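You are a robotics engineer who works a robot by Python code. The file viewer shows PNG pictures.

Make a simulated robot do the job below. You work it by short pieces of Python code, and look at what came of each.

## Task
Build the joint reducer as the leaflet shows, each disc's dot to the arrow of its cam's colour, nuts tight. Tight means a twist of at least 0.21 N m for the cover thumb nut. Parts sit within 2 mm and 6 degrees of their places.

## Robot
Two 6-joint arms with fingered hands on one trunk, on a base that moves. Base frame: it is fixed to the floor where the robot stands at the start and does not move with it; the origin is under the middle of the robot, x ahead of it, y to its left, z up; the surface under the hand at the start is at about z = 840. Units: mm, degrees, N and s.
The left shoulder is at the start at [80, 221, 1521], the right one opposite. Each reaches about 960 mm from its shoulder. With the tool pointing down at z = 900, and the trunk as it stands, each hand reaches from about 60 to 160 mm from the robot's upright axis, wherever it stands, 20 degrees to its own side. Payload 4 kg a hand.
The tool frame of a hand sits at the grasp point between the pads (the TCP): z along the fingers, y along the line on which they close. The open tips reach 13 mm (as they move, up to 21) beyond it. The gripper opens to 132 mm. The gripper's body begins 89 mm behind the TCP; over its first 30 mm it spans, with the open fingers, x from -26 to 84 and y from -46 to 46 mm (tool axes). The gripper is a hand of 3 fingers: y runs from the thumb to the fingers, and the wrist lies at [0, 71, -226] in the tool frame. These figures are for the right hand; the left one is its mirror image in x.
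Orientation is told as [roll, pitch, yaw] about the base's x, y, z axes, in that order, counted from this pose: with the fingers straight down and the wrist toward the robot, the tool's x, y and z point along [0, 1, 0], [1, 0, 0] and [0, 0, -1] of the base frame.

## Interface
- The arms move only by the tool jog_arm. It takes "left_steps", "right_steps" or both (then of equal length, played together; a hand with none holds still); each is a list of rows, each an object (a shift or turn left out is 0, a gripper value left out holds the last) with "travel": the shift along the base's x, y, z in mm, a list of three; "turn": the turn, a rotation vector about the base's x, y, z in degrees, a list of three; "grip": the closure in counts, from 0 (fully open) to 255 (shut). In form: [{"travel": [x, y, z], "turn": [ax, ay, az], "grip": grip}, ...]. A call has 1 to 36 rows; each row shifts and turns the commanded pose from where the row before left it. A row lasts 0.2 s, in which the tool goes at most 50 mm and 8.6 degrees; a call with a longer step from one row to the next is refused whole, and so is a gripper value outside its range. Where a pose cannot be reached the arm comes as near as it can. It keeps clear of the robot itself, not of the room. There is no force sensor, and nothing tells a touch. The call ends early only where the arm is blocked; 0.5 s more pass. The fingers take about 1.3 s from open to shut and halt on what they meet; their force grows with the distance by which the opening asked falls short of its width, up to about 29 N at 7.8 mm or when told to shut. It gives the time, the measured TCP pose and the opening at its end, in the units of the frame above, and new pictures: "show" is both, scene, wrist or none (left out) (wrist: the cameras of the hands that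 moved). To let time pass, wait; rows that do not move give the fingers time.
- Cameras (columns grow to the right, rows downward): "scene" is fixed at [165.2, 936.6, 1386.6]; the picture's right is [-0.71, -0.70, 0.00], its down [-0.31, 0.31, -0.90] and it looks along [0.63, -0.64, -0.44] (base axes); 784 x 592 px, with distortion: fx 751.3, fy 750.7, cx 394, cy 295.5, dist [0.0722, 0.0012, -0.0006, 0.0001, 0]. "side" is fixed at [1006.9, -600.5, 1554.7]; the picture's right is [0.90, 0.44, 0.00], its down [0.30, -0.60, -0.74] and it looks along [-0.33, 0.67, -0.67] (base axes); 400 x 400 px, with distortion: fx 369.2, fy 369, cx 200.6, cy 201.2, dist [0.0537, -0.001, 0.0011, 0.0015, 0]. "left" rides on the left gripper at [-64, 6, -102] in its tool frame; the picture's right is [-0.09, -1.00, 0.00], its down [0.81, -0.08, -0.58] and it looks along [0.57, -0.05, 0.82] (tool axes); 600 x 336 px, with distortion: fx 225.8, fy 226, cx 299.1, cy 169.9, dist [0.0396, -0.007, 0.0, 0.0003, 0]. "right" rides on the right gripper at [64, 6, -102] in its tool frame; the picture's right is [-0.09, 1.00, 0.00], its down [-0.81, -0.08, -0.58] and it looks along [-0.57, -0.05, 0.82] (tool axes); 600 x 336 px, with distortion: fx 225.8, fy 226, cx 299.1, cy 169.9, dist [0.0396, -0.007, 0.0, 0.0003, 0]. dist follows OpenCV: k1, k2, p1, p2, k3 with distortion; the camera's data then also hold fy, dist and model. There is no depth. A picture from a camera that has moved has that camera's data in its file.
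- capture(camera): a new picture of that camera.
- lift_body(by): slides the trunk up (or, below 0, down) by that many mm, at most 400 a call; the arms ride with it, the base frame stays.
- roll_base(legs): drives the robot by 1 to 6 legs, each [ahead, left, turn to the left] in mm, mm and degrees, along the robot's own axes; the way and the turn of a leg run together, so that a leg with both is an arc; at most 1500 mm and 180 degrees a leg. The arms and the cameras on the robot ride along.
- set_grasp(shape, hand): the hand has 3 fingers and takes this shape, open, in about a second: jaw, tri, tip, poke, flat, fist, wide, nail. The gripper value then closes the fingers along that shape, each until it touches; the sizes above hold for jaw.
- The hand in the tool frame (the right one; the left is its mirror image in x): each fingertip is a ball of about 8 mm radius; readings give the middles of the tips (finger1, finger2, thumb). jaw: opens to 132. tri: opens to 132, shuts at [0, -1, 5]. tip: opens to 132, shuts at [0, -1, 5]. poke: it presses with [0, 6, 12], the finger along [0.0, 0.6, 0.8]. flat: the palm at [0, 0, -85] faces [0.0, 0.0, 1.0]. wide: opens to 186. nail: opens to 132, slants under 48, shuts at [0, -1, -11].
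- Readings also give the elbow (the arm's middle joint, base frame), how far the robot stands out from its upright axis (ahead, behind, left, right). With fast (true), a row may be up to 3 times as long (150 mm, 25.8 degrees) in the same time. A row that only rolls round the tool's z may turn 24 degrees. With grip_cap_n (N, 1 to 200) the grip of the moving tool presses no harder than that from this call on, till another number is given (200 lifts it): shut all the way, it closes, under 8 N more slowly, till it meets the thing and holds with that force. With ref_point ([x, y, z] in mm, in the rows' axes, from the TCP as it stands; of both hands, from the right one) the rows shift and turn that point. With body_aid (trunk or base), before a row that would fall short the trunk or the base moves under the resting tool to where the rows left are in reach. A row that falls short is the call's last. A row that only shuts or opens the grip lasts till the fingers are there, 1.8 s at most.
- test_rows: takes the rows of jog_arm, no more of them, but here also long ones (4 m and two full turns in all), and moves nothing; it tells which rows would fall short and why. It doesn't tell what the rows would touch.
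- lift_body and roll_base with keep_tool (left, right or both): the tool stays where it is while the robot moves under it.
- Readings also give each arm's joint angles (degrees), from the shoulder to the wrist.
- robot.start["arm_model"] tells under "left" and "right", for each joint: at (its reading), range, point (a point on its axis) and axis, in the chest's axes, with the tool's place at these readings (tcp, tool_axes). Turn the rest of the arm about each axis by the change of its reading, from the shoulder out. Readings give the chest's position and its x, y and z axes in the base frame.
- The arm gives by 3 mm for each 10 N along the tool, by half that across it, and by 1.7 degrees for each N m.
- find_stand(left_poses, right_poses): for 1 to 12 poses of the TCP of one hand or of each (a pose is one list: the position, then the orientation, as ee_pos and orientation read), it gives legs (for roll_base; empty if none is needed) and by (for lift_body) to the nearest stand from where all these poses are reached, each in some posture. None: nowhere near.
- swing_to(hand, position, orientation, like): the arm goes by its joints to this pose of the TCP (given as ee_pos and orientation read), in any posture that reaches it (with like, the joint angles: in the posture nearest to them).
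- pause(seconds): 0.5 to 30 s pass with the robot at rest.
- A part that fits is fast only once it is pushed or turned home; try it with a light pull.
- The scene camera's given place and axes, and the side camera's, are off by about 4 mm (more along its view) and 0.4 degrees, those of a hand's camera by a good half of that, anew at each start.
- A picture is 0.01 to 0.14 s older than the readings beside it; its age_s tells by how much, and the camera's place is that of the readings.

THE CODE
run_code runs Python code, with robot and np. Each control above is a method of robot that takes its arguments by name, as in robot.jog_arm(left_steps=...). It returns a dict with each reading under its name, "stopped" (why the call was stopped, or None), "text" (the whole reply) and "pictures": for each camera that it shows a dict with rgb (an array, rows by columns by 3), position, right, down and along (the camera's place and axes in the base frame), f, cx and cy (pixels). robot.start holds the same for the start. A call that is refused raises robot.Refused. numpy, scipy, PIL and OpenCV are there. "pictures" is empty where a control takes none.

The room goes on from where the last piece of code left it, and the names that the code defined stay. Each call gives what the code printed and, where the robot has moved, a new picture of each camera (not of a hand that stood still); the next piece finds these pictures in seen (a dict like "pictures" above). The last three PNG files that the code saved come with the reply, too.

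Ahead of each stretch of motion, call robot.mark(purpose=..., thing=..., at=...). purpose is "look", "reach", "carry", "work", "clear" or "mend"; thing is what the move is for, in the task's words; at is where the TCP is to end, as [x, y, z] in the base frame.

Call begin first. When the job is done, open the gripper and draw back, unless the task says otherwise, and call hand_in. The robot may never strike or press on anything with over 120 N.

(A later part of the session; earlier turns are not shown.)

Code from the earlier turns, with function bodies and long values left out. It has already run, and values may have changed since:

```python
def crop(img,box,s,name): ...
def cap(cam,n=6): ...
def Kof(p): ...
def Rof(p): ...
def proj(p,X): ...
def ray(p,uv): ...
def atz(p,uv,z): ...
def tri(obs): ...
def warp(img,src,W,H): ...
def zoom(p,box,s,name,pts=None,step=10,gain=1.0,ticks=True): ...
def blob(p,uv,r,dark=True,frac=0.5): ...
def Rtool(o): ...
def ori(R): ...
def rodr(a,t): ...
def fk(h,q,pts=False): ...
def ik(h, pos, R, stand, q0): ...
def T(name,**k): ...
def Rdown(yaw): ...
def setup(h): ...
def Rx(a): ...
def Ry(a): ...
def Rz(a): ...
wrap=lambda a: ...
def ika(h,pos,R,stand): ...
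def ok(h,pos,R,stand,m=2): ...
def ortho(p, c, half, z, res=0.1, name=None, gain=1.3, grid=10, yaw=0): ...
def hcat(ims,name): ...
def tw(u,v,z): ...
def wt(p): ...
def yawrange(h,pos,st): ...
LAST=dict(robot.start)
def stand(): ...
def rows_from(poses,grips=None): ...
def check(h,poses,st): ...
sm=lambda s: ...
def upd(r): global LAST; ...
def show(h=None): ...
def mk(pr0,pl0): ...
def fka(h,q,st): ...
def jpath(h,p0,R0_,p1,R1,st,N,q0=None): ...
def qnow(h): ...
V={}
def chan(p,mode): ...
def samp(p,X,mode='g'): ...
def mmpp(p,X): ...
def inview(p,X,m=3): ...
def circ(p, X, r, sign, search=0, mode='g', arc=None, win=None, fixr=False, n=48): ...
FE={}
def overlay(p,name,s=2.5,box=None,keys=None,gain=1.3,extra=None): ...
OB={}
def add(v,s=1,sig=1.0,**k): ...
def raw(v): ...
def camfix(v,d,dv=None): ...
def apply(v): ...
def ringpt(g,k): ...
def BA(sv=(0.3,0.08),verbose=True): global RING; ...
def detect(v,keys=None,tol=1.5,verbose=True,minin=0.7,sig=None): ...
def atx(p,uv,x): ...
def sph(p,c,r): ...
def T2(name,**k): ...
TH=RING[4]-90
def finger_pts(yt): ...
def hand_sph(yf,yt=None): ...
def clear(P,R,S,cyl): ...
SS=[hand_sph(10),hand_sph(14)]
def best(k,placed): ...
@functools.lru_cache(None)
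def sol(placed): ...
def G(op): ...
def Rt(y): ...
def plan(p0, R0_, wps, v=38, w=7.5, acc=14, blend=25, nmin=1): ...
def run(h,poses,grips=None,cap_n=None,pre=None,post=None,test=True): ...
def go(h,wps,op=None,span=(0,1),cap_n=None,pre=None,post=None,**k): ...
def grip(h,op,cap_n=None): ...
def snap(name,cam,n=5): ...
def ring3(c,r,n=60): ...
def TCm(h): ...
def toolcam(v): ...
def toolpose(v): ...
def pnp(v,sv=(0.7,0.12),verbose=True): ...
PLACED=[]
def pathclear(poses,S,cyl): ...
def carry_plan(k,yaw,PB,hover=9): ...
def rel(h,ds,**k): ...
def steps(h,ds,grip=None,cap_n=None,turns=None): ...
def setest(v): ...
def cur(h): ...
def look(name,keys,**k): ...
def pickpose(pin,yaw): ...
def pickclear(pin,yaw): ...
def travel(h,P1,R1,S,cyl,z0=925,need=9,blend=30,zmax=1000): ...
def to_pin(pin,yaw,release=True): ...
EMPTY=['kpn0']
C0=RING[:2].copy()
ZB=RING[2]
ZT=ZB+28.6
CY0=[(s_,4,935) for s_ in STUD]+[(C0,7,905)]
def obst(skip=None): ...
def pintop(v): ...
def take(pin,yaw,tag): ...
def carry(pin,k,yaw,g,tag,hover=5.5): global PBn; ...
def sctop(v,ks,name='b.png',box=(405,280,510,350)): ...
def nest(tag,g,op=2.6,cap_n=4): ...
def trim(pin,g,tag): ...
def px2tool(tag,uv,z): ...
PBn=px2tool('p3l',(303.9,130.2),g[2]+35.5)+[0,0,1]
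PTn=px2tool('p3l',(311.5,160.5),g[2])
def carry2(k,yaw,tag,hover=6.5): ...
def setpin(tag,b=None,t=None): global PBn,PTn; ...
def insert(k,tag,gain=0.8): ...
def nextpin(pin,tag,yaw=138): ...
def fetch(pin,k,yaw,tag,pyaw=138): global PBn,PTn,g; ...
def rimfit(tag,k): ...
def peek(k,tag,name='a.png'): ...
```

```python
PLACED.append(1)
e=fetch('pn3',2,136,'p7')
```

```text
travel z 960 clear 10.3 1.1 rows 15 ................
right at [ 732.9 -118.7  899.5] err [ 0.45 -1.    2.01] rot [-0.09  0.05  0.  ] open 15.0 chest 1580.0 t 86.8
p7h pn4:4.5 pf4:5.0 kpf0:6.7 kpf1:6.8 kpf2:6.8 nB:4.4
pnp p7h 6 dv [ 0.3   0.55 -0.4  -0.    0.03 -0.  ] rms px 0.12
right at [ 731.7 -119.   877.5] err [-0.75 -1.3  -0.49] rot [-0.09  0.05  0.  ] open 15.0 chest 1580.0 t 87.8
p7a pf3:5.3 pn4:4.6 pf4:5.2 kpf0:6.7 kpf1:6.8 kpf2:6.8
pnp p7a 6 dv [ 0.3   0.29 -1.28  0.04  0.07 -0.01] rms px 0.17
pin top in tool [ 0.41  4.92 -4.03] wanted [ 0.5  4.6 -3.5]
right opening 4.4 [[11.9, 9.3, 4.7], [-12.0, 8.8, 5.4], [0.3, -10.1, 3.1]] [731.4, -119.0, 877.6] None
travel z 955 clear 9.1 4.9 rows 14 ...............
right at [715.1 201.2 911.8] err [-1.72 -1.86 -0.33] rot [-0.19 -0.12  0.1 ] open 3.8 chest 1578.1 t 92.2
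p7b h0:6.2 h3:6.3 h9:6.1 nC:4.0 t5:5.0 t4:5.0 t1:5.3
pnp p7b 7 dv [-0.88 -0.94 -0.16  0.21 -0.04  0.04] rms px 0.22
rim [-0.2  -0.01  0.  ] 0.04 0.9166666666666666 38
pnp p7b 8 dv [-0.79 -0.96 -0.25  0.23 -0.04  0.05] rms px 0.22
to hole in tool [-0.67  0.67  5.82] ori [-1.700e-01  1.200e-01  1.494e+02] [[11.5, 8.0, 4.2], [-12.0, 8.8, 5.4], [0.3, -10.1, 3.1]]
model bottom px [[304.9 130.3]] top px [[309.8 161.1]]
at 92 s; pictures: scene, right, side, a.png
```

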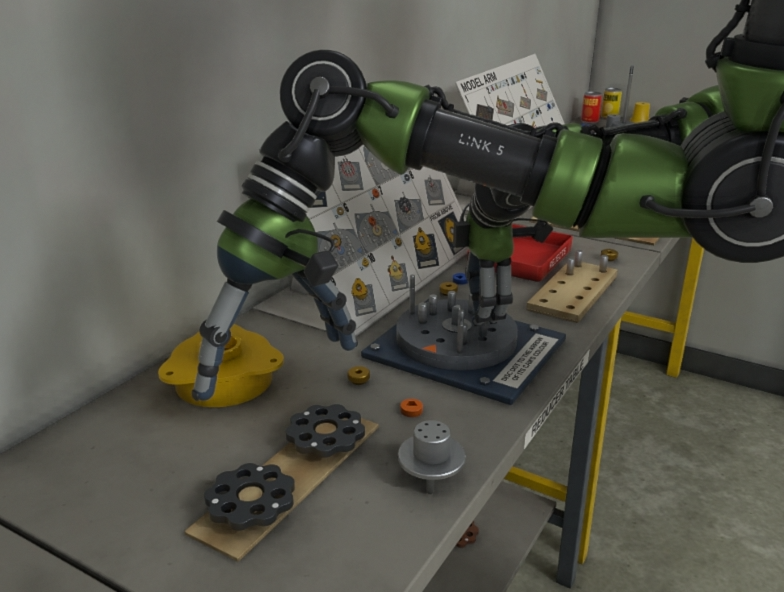

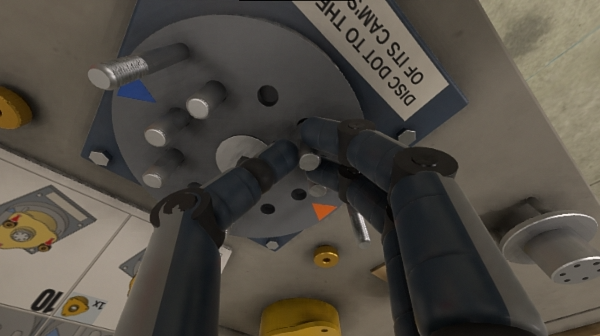

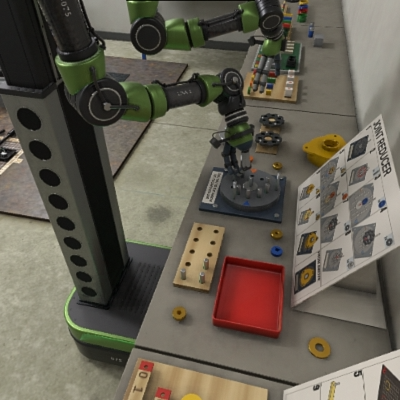

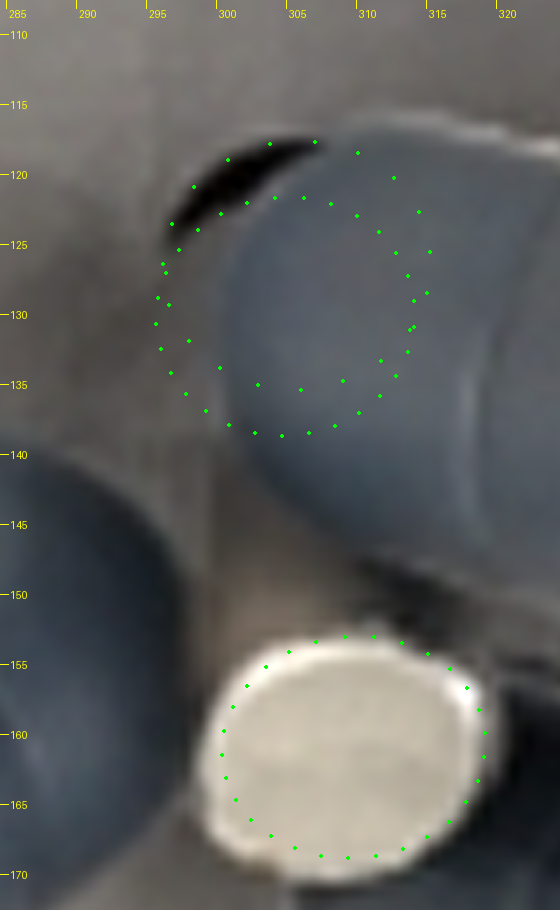

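```python
setpin('p7b',(304.7,129.7),(309,162)); insert(2,'p7')
```

```text
e [-0.08  1.36 -5.81]
moved [ -2.1   0.6 -13.1] asked [  0.1   0.2 -15.8] at [714.8 202.7 898.3] open 3.8 
p7i h0:6.3 h3:6.4 h9:6.2 t5:5.1 t4:5.1 t1:5.1
pnp p7i 6 dv [-0.58 -0.59 -0.57  0.18 -0.06 -0.05] rms px 0.2
seated top would be in tool at [-0.09  3.59 -4.44] held at [ 0.01  4.57 -4.03]
at 94 s; pictures: scene, right, side, a.png
```

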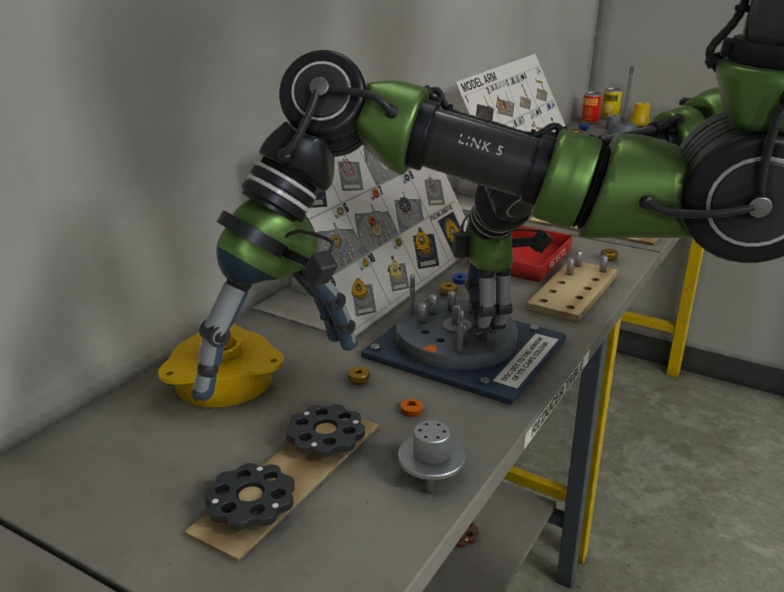

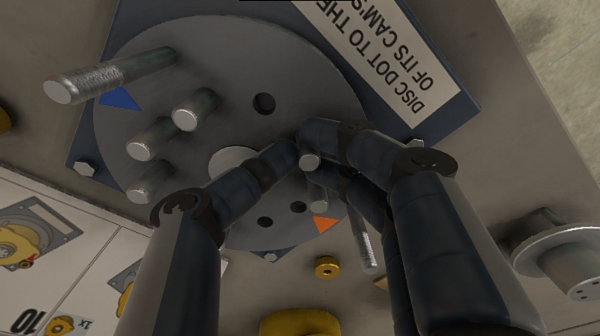

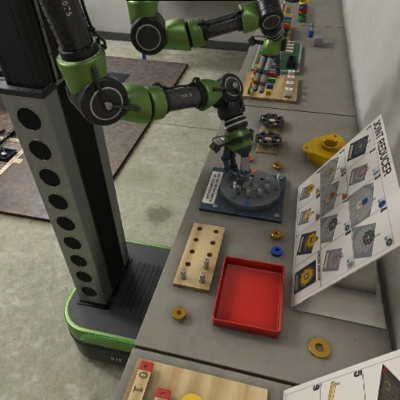

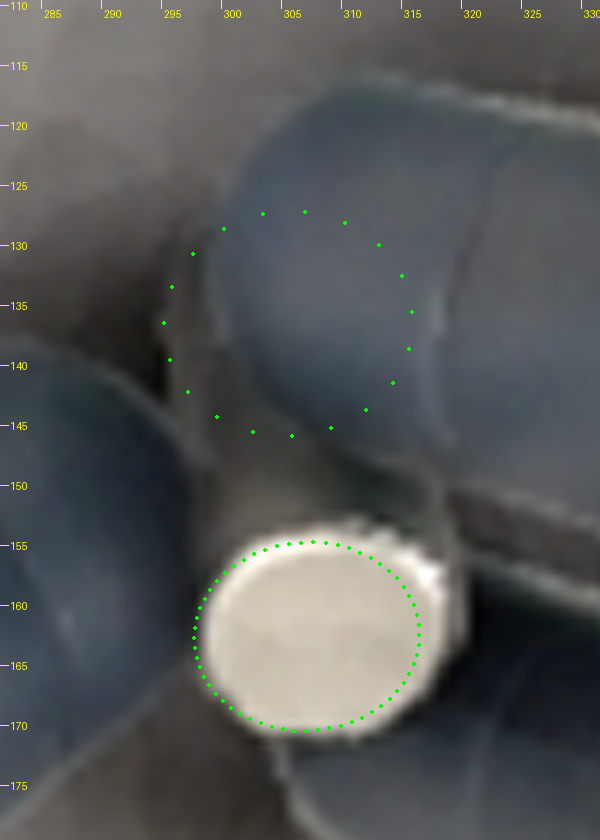

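```python
PLACED.append(2)
e=fetch('pf3',3,172,'p8')
```

```text
travel z 960 clear 11.5 3.2 rows 14 ...............
right at [ 773.4 -108.4  896.2] err [-1.82 -0.75 -1.32] rot [-0.18  0.1  -0.4 ] open 14.2 chest 1579.8 t 97.9
p8h pf4:4.6 kpn2:6.8 kpn3:6.8
pnp p8h 3 dv [ 0.69  0.9  -0.1   0.02 -0.05  0.05] rms px 0.09
right at [ 774.6 -109.4  878.8] err [-0.62 -1.75  0.78] rot [ 0.13 -0.18  0.  ] open 14.2 chest 1579.8 t 98.8
p8a pf4:4.6 kpn2:6.8 kpn3:6.8
pnp p8a 3 dv [ 0.24  1.26  0.59  0.07 -0.01  0.03] rms px 0.07
pin top in tool [ 0.84  5.33 -2.58] wanted [ 0.5  4.6 -3.5]
right opening 4.7 [[12.6, 8.8, 4.5], [-12.6, 9.0, 4.7], [-0.1, -10.1, 3.1]] [774.1, -109.4, 878.8] None
travel z 975 clear 9.4 5.2 rows 14 ...............
right at [721.7 175.8 912.3] err [-2.59  0.06 -1.27] rot [-0.32  0.17 -0.1 ] open 4.6 chest 1579.4 t 103.1
p8b h0:6.3 nC:4.0 t6:5.6 t5:5.1 t4:4.8 t1:5.3
pnp p8b 6 dv [-0.72  0.44 -1.29  0.17  0.04  0.06] rms px 0.25
rim [0.15 0.06 0.  ] 0.05 1.0 27
pnp p8b 7 dv [-0.78  0.42 -1.15  0.15  0.05  0.05] rms px 0.25
to hole in tool [ 0.91 -1.7   4.9 ] ori [ 1.4000e-01 -2.6000e-01 -1.7463e+02] [[12.6, 8.8, 4.5], [-12.6, 9.0, 4.7], [-0.1, -10.1, 3.1]]
model bottom px [[305.4 128.7]] top px [[309.7 159.6]]
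at 103 s; pictures: scene, right, side, a.png
```

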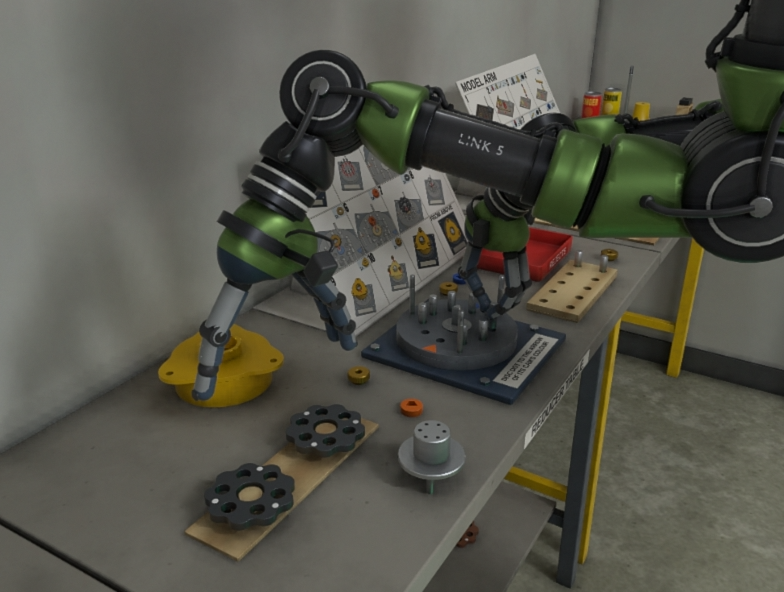

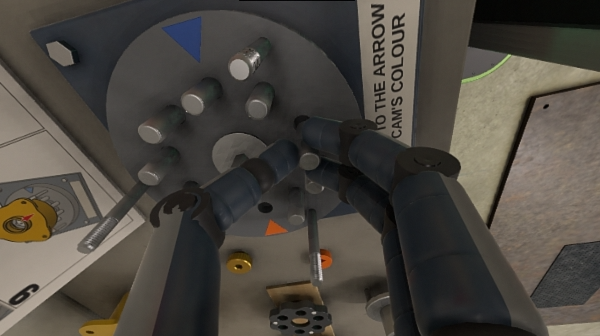

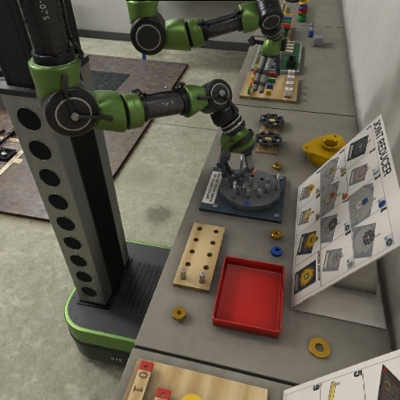

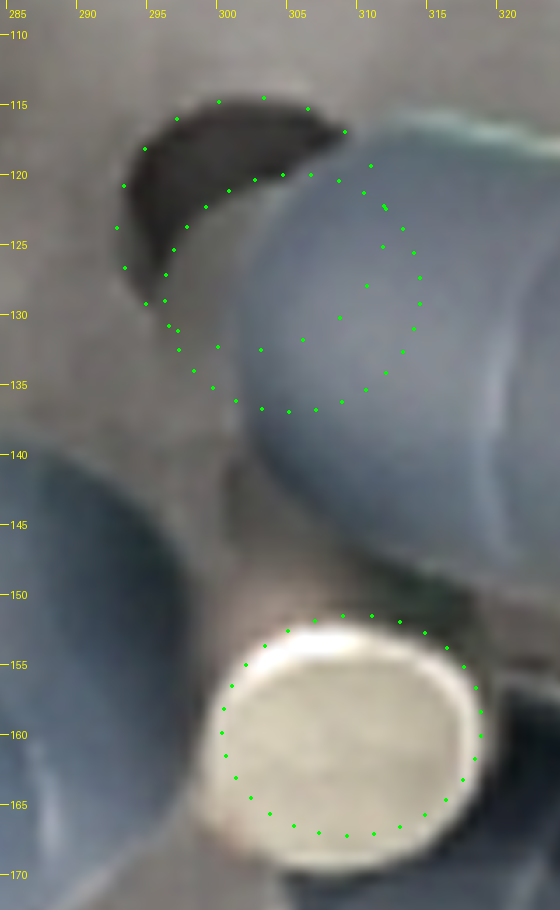

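```python
setpin('p8b',(305.5,128.8),(309,161)); insert(3,'p8')
```

```text
e [ 1.79 -0.85 -4.91]
moved [  1.3  -2.2 -12.8] asked [  1.9  -1.5 -14.9] at [724.  174.4 899.2] open 4.6 
p8i h0:6.3 nC:4.0 t4:5.2 t2:5.3
pnp p8i 4 dv [ 0.05  0.13 -0.23  0.08  0.01  0.02] rms px 0.2
seated top would be in tool at [ 0.24  4.07 -3.27] held at [-0.33  4.61 -2.58]
at 105 s; pictures: scene, right, side, a.png
```

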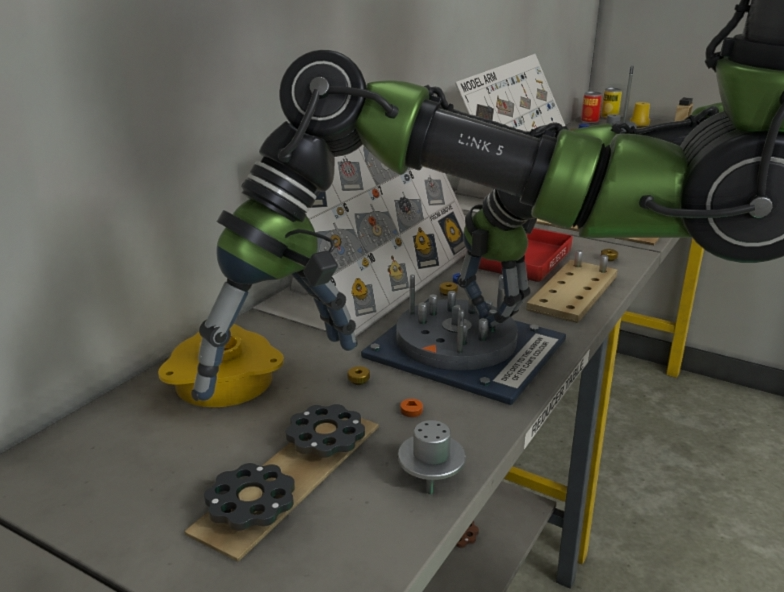

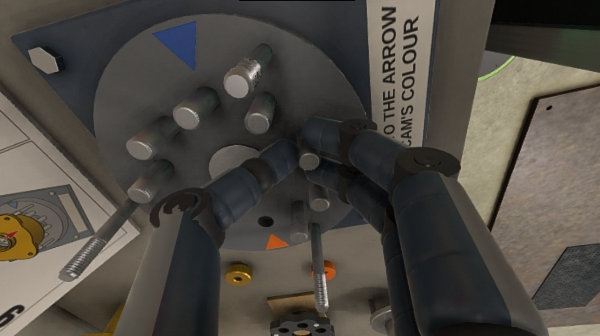

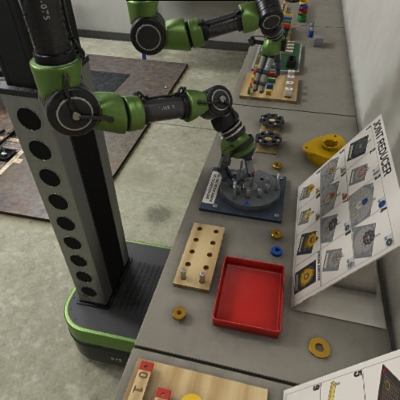

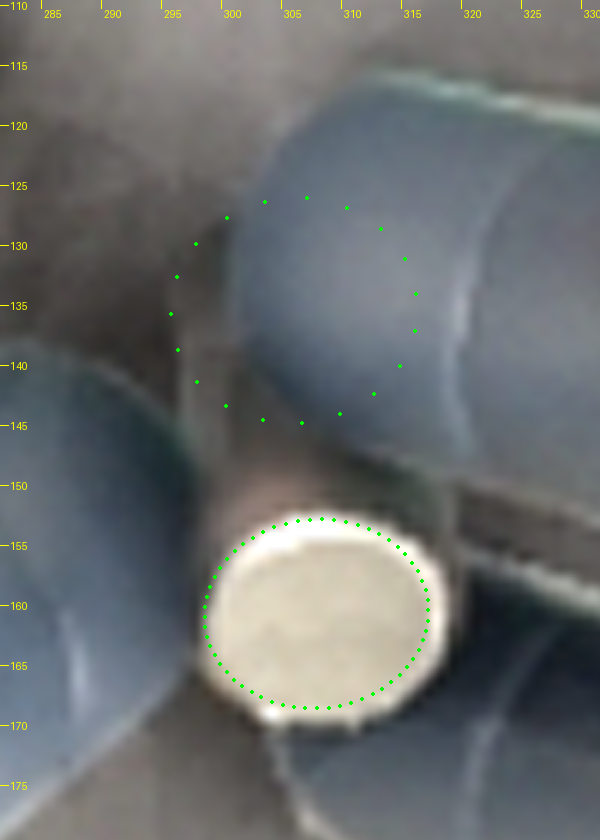

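```python
PLACED.append(3)
e=fetch('pn4',9,168,'p9')
```

```text
travel z 960 clear 11.3 2.8 rows 14 ...............
right at [ 740.1 -158.5  897.7] err [-1.61 -2.    0.19] rot [-0.05 -0.09  0.3 ] open 14.4 chest 1579.3 t 108.7
p9h kpf1:6.7 kpf2:6.7 kpf3:6.8
pnp p9h 3 dv [ 0.6   0.27  0.41  0.04 -0.05 -0.03] rms px 0.04
right at [ 740.  -156.3  878.4] err [-1.71  0.2   0.39] rot [-0.04  0.14 -0.2 ] open 14.4 chest 1579.3 t 109.8
p9a pf4:5.3 kpf1:6.6 kpf2:6.6 kpf3:6.7
pnp p9a 4 dv [ 0.41  0.64  0.74  0.09 -0.05 -0.01] rms px 0.08
pin top in tool [ 1.63  4.85 -2.88] wanted [ 0.5  4.6 -3.5]
moved [-2.3 -0.9 -1.2] asked [-0.8 -0.9  0. ] at [ 740.2 -156.5  876.9] open 14.4 
p9a pf4:5.3 kpf1:6.7 kpf2:6.8 kpf3:6.8
pnp p9a 4 dv [-0.68 -0.12 -0.29 -0.    0.04  0.04] rms px 0.09
pin top in tool [ 1.02  3.91 -3.42]
right opening 4.8 [[11.6, 9.5, 5.3], [-11.6, 9.1, 5.4], [-0.2, -10.7, 3.7]] [740.2, -156.8, 877.2] None
travel z 950 clear 10.7 6.5 rows 16 .................
right at [784.  246.1 913.1] err [-0.81 -1.57  0.37] rot [-0.2  -0.01  0.3 ] open 4.4 chest 1578.8 t 115.0
p9b nC:4.3 t7:4.7 t1:5.2
pnp p9b 3 dv [ 0.02  0.14 -0.    0.04 -0.02  0.23] rms px 0.14
rim [ 0.22 -0.05  0.  ] 0.1 1.0 31
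pnp p9b 4 dv [-0.    0.14 -0.01  0.04 -0.    0.24] rms px 0.16
to hole in tool [-0.15 -0.58  7.21] ori [ 1.5000e-01  1.0000e-01 -1.7815e+02] [[11.6, 9.5, 5.3], [-11.6, 9.1, 5.4], [-0.3, -9.3, 3.0]]
model bottom px [[303.2 129.2]] top px [[309.7 160.5]]
at 115 s; pictures: scene, right, side, a.png
```

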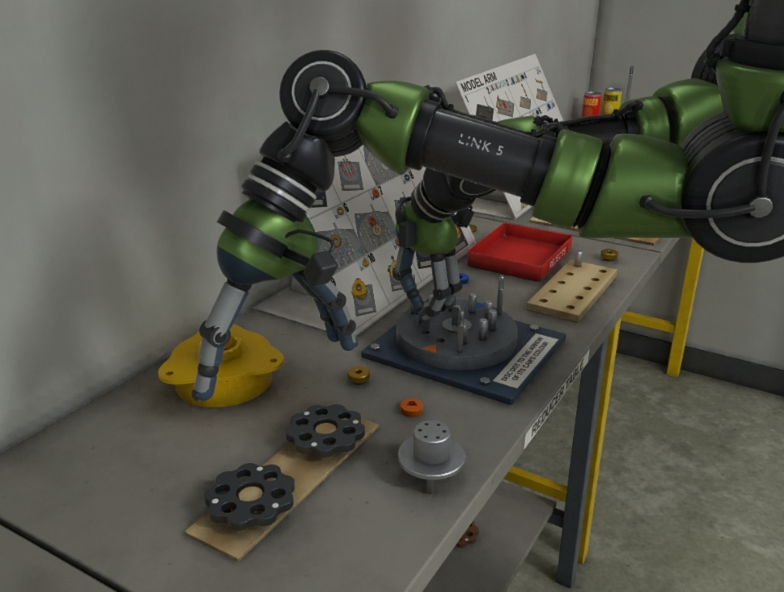

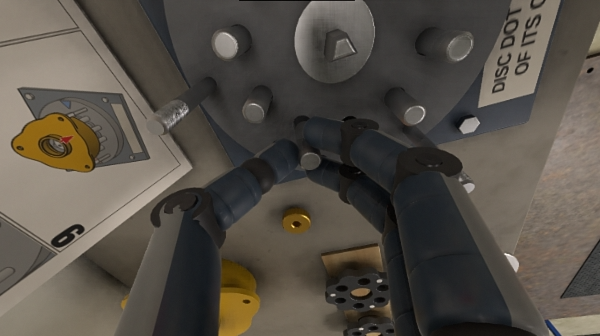

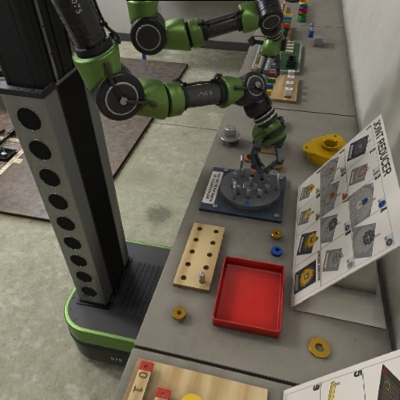

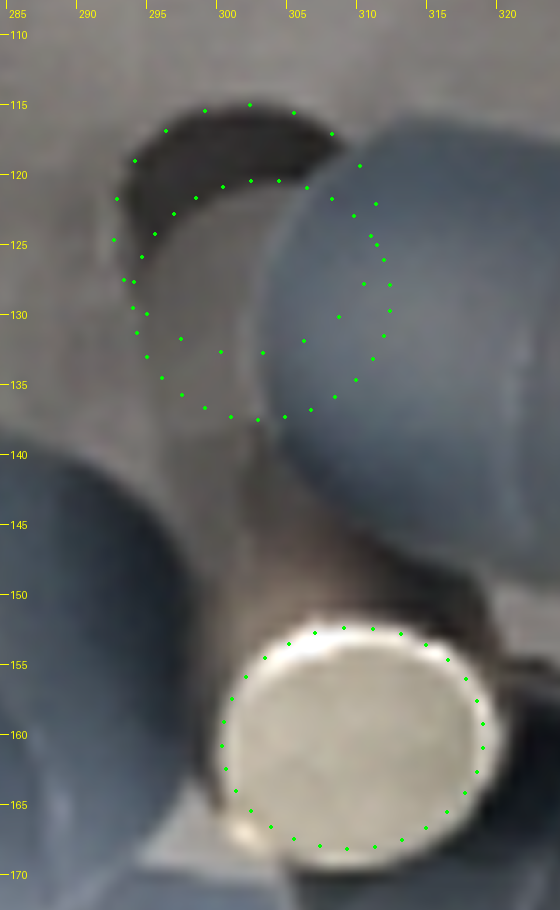

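```python
setpin('p9b',(303.5,129.2),(310,160.8)); insert(9,'p9')
```

```text
e [ 0.77  0.12 -7.21]
moved [  0.5  -0.9 -16.4] asked [  2.   -0.5 -17.2] at [784.6 246.7 897. ] open 4.7 
p9i t8:5.4 t7:5.0 t1:5.1 t2:5.1
pnp p9i 4 dv [-0.55  0.   -0.63 -0.01 -0.06 -0.05] rms px 0.59
seated top would be in tool at [ 1.33  3.31 -5.46] held at [ 0.29  5.12 -3.42]
at 117 s; pictures: scene, right, side, a.png
```

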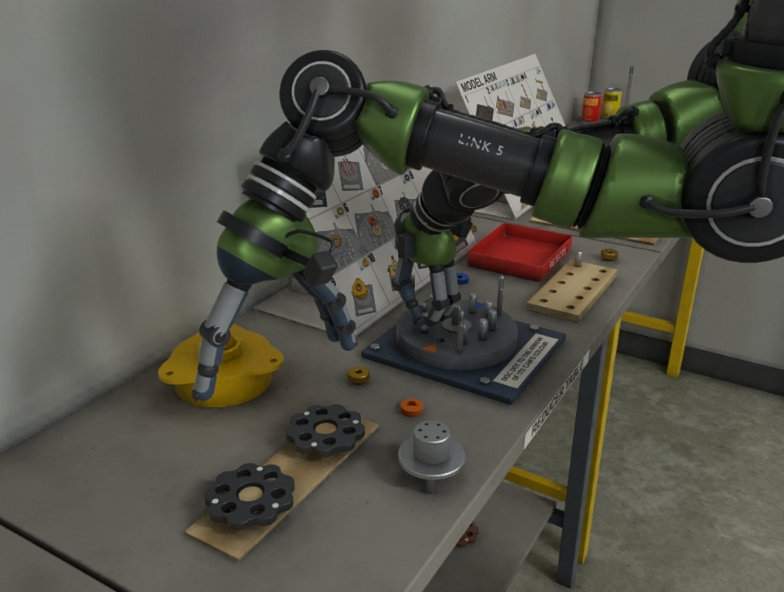

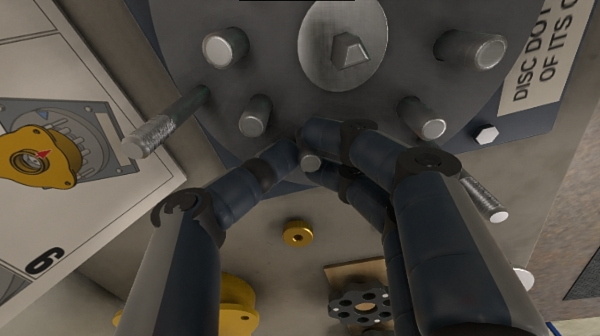

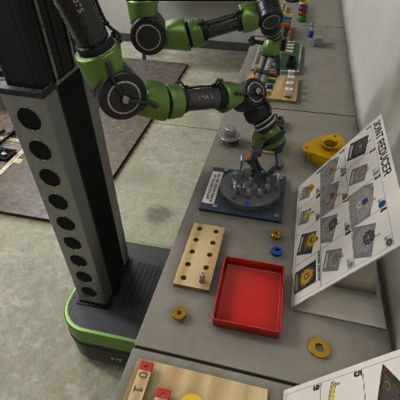

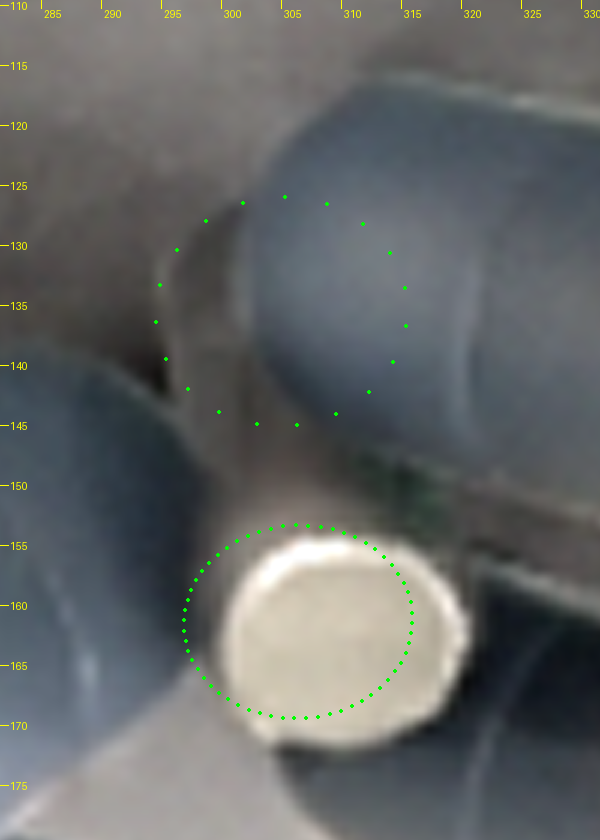

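```python
PLACED.append(9)
e=fetch('pf4',0,107,'p10')
```

```text
travel z 945 clear 12.1 2.6 rows 15 ................
right at [ 784.6 -148.1  896.5] err [ 0.17 -1.62 -1.03] rot [ 0.27  0.08 -0.2 ] open 14.4 chest 1579.2 t 121.0
p10h kpn3:6.8 kpn4:6.8 nB:4.0
pnp p10h 3 dv [ 0.35  0.5   0.13  0.04 -0.02 -0.02] rms px 0.02
right at [ 782.3 -147.6  878.2] err [-2.13 -1.12  0.17] rot [ 0.27  0.08 -0.2 ] open 14.4 chest 1579.2 t 122.0
p10a kpn3:6.7 kpn4:6.7
pnp p10a 2 dv [ 0.33  0.42  0.42  0.05 -0.01  0.  ] rms px 0.08
pin top in tool [ 0.77  4.8  -2.96] wanted [ 0.5  4.6 -3.5]
right opening 3.4 [[12.0, 9.1, 5.4], [-11.9, 8.9, 5.1], [-0.4, -9.1, 3.7]] [782.3, -147.7, 878.2] None
travel z 970 clear 10.3 6.0 rows 16 .................
right at [755.2 245.2 911.8] err [ 0.88 -1.14 -1.39] rot [-0.53 -0.08  0.  ] open 3.4 chest 1578.7 t 127.1
p10b t6:5.2 t5:5.0 t4:4.6 t1:4.9 t2:4.4
pnp p10b 5 dv [ 0.49  0.42 -0.59  0.02  0.06 -0.12] rms px 0.39
rim [-0.17 -0.17  0.  ] 0.05 1.0 44
pnp p10b 6 dv [ 0.43  0.38 -0.48  0.08  0.04 -0.14] rms px 0.36
to hole in tool [-0.27  1.25  5.31] ori [  0.21   0.35 120.27] [[11.7, 9.8, 4.6], [-11.9, 8.9, 5.1], [0.5, -8.7, 3.2]]
model bottom px [[304.6 129.1]] top px [[309.7 160. ]]
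at 127 s; pictures: scene, right, side, a.png
```

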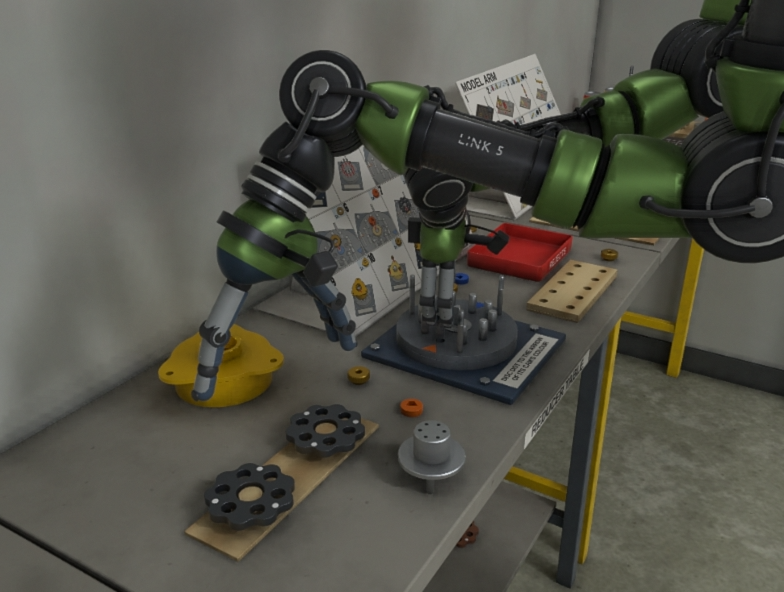

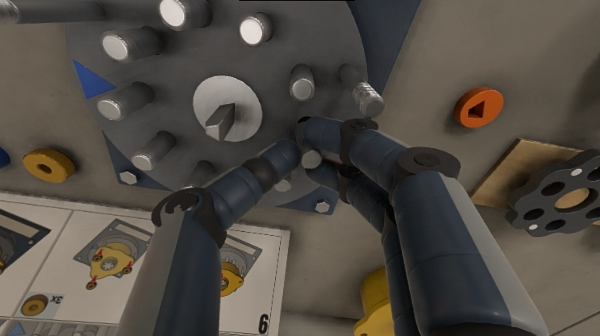

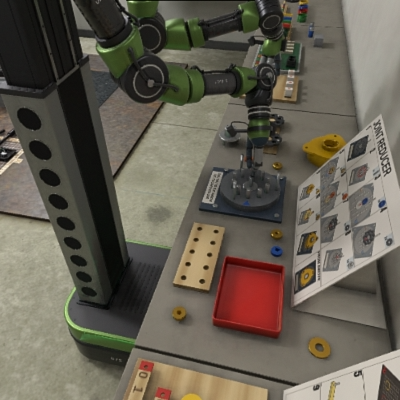

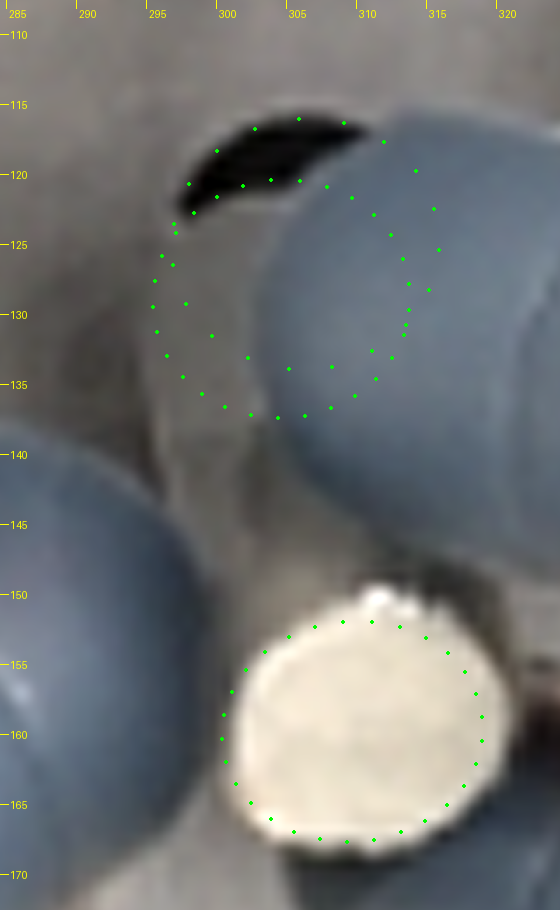

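```python
setpin('p10b',(303.8,129.8),(311,159.8)); insert(0,'p10')
hcat([ortho(V[v],C0,14,904.5,0.056,gain=gn,grid=5,yaw=TH) for v,gn in [('r11',1.1),('p6i',1.3),('p9b',1.3)]],'b.png')
for v in ['p4b','p4i','p5i']: print(v,atz(V[v],[{'p4b':(59,112),'p4i':(39,119),'p5i':(46,170)}[v]],850))
BC=np.array([902.,27,850])
hcat([ortho(V[v],BC,20,850,0.08,gain=2,grid=5,yaw=TH) for v in ['p4b','p4i','p5i']],'c.png')
```

```text
e [-1.05  1.45 -5.33]
moved [ -1.4   2.6 -14. ] asked [ -0.2  -0.2 -15.3] at [753.3 248.  898. ] open 3.4 
p10i t6:5.1 t5:5.0 t4:4.5 t1:5.0 t2:4.4 t9:5.1
pnp p10i 6 dv [ 0.28 -0.44 -0.09 -0.16  0.1  -0.03] rms px 0.45
seated top would be in tool at [ 0.8   3.36 -3.07] held at [ 0.53  5.66 -2.96]
p4b [[896.37541363  26.28024283 850.        ]]
p4i [[895.64078177  26.56288791 850.        ]]
p5i [[895.67905779  25.67626002 850.        ]]
at 129 s; pictures: scene, right, side, a.png, b.png, c.png
```

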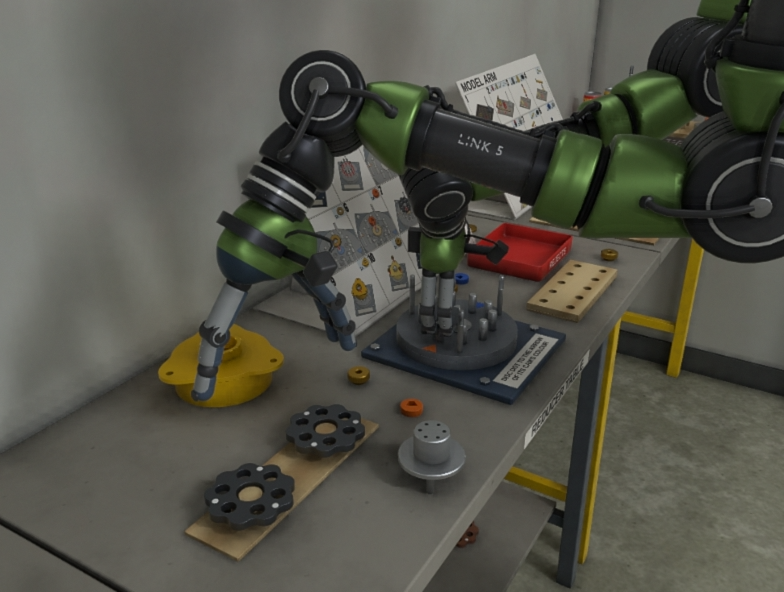

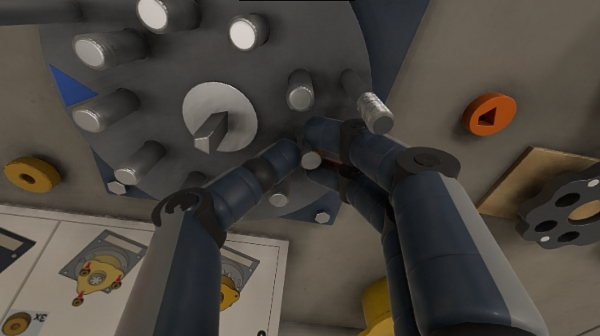

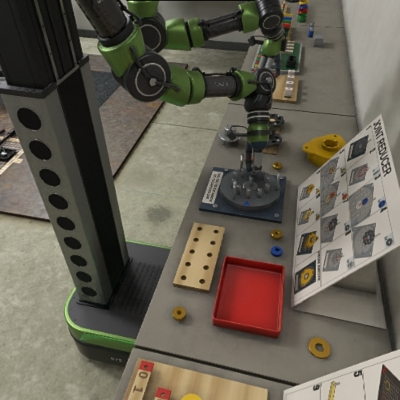

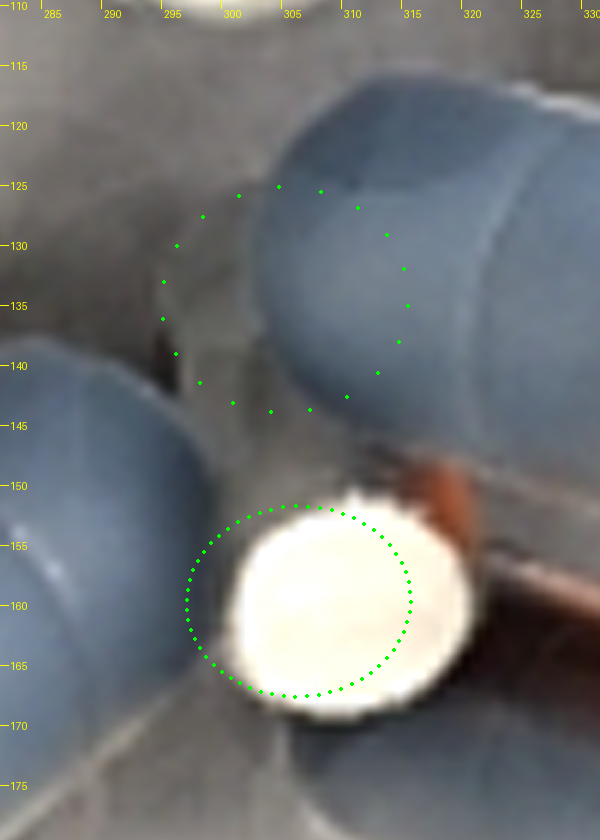

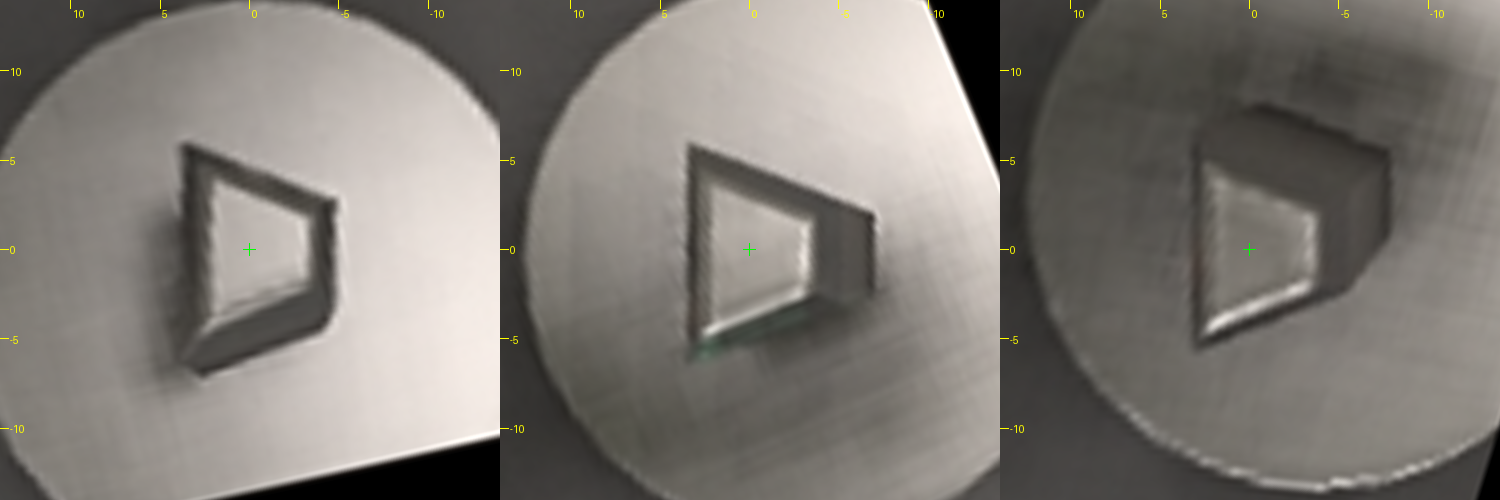

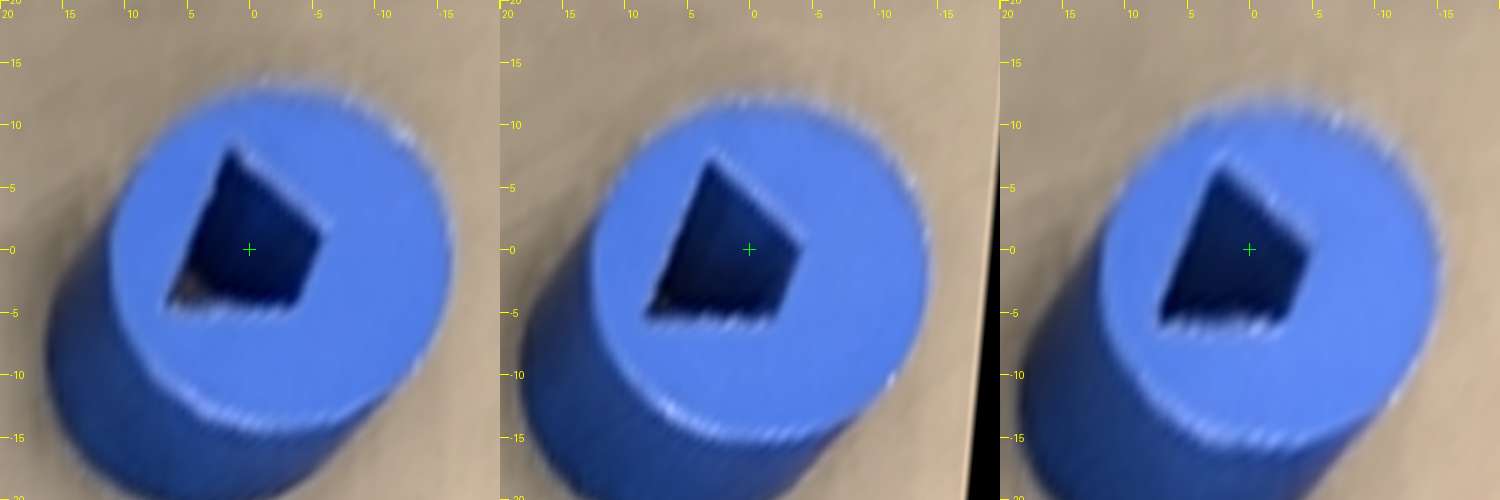

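```python
PLACED.append(0)
ob=[]
for v in ['r10','r11','r12','p6b','p6i','p9b','p10b','left0','left1']:
    Y,r,rms,inl,con=circ(V[v],np.r_[C0,ZB+1.2],21,1,win=2); ob.append((V[v],proj(V[v],Y)[0])); print(v,(Y[:2]-C0).round(2),round(r,2),round(rms,2),round(inl,2))
X,e=tri(ob[:7]); print(X,ZB)
ob=[]
for v in ['p4b','p4i','p5b','p5i','r5','right3']:
    Y,r,rms,inl,con=circ(V[v],tw(0,0,0)*0+np.r_[BC[:2]+Rz(TH)[:2,:2]@[-1.5,-1.5],850],13.7,1,mode='b',win=2.5); print(v,Y.round(1),round(r,2),round(inl,2))
print(tri([(V['p4i'],np.array([41.,121.])),(V['scene0'],np.array([460.3,277.2]))]))
PINC=[(FE[f'h{j}'][0],5.9,ZT) for j in range(10)]
camc=tw(0,-2.5,0)
for y in range(96,200,6):
    R=Rt(y); row=[]
    for zb in (1.5,4,7,10,13):
        P=np.r_[camc[:2],ZB+zb+8.5+5]-R@np.array([0,1.3,0])
        row.append(round(min(clear(P,R,hand_sph(yf,yf+1),PINC+CY0[:3]) for yf in(19.4,22.5)),1))
    print(y,row)
```

```text
r10 [0.1  0.03] 20.85 0.07 0.77
r11 [ 0.07 -0.02] 20.9 0.06 0.75
r12 [0.1  0.04] 20.91 0.06 0.75
p6b [-0.2   0.17] 20.92 0.07 0.77
p6i [-0.22  0.17] 20.94 0.08 0.77
p9b [-0.06 -0.06] 21.04 0.08 0.79
p10b [ 0.27 -0.11] 20.93 0.08 0.9
left0 [0.31 0.17] 21.01 0.11 0.94
left1 [0.28 0.06] 20.98 0.11 0.94
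[763.0709133  200.11845563 875.11507541] 873.1502808629164
p4b [901.8  24.4 850. ] 13.77 0.81
p4i [900.5  25.8 850. ] 13.67 0.88
p5b [900.8  25.  850. ] 13.76 0.79
p5i [900.3  25.  850. ] 13.7 0.81
r5 [898.5  23.6 850. ] 13.73 0.79
right3 [900.7  23.6 850. ] 13.88 0.75
(array([899.87842628,  26.36001538, 847.51255669]), [array([-0.5,  0.7]), array([0.2, 0.2])])
96 [np.float64(-5.3), np.float64(-4.1), np.float64(-2.2), np.float64(-0.6), np.float64(1.2)]
102 [np.float64(-3.0), np.float64(-2.1), np.float64(-0.4), np.float64(0.9), np.float64(2.6)]
108 [np.float64(0.0), np.float64(0.7), np.float64(2.1), np.float64(3.3), np.float64(4.7)]
114 [np.float64(-1.8), np.float64(-1.0), np.float64(0.6), np.float64(1.9), np.float64(3.5)]
120 [np.float64(-4.4), np.float64(-3.3), np.float64(-1.4), np.float64(0.1), np.float64(1.9)]
126 [np.float64(-5.7), np.float64(-4.3), np.float64(-2.4), np.float64(-0.8), np.float64(1.1)]
132 [np.float64(-5.3), np.float64(-4.1), np.float64(-2.1), np.float64(-0.5), np.float64(1.4)]
138 [np.float64(-3.4), np.float64(-2.4), np.float64(-0.6), np.float64(0.7), np.float64(2.5)]
144 [np.float64(-1.0), np.float64(-0.3), np.float64(1.3), np.float64(2.9), np.float64(4.4)]
150 [np.float64(-0.3), np.float64(0.4), np.float64(1.9), np.float64(3.2), np.float64(4.8)]
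156 [np.float64(-2.9), np.float64(-2.0), np.float64(-0.2), np.float64(1.3), np.float64(3.2)]
162 [np.float64(-4.4), np.float64(-3.3), np.float64(-1.2), np.float64(0.3), np.float64(2.3)]
168 [np.float64(-4.3), np.float64(-3.2), np.float64(-1.2), np.float64(0.3), np.float64(2.4)]
174 [np.float64(-2.8), np.float64(-1.9), np.float64(-0.0), np.float64(1.4), np.float64(3.3)]
180 [np.float64(-2.5), np.float64(-1.6), np.float64(0.2), np.float64(2.0), np.float64(3.8)]
186 [np.float64(-0.9), np.float64(-0.2), np.float64(1.4), np.float64(3.4), np.float64(5.0)]
192 [np.float64(-1.5), np.float64(-0.7), np.float64(0.9), np.float64(2.5), np.float64(4.2)]
198 [np.float64(-2.9), np.float64(-2.0), np.float64(-0.2), np.float64(1.6), np.float64(3.4)]
at 129 s; pictures: none, as the robot has not moved
```

```python
FE['collar']=[np.r_[C0,875.1],20.95,1]
BCAM=np.array([900.0,25.3,848.5]); NB=(FE['nB'][0],15,854)
R=Rt(124); Pc=np.r_[BCAM[:2],853]-R@np.array([0.3,1.3,0])
print(ika('right',Pc,R,stand()), clear(Pc,R,hand_sph(27),[NB]), [wt(x).round(0) for x in atz(V['side0'],[(284,266),(226,256)],868)])
poses=travel('right',Pc+[0,0,25],R,hand_sph(22),obst()+[NB],z0=945)
n=len(poses); gr=[None if i<n*0.35 else G(14+(38-14)*min(1,(i/n-0.35)/0.3+.15)) for i in range(n)]
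robot.mark(purpose='clear',thing='ring pin',at=cur('right')[0].tolist())
upd(robot.jog_arm(right_steps=[{'grip':int(G(14))}]))
robot.mark(purpose='reach',thing='blue cam',at=Pc.tolist())
run('right',poses,gr)
look('c1',['nB']+EMPTY); p=V['c1']
Y=circ(p,BCAM,13.7,1,mode='b',win=2.5); print(Y)
snap('sc20','scene',6); sctop('sc20',PLACED,'b.png',box=(400,280,510,360))
ortho(p,BCAM,22,BCAM[2],0.06,'a.png',gain=1.8,grid=5,yaw=TH)
```

```text
(array([-10.84269471,  10.48379788,  62.09047901, -42.067059  ,
       -62.05765883, -96.01313412]), np.float64(67.31198101570556)) -3.038054659444887 [array([ 115., -266.,  868.]), array([ -21., -267.,  868.])]
travel z 950 clear 10.2 4.1 rows 12 .............
right at [899.1  23.4 877.7] err [-2.06 -1.24 -0.3 ] rot [-0.08  0.21  0.2 ] open 38.9 chest 1579.3 t 132.3
c1 
no features
(array([901.75756691,  23.87806495, 848.5       ]), 14.062559940987224, 0.12707518888019848, np.float64(0.75), 54.38641357421875)
at 132 s; pictures: scene, right, side, b.png, a.png
```

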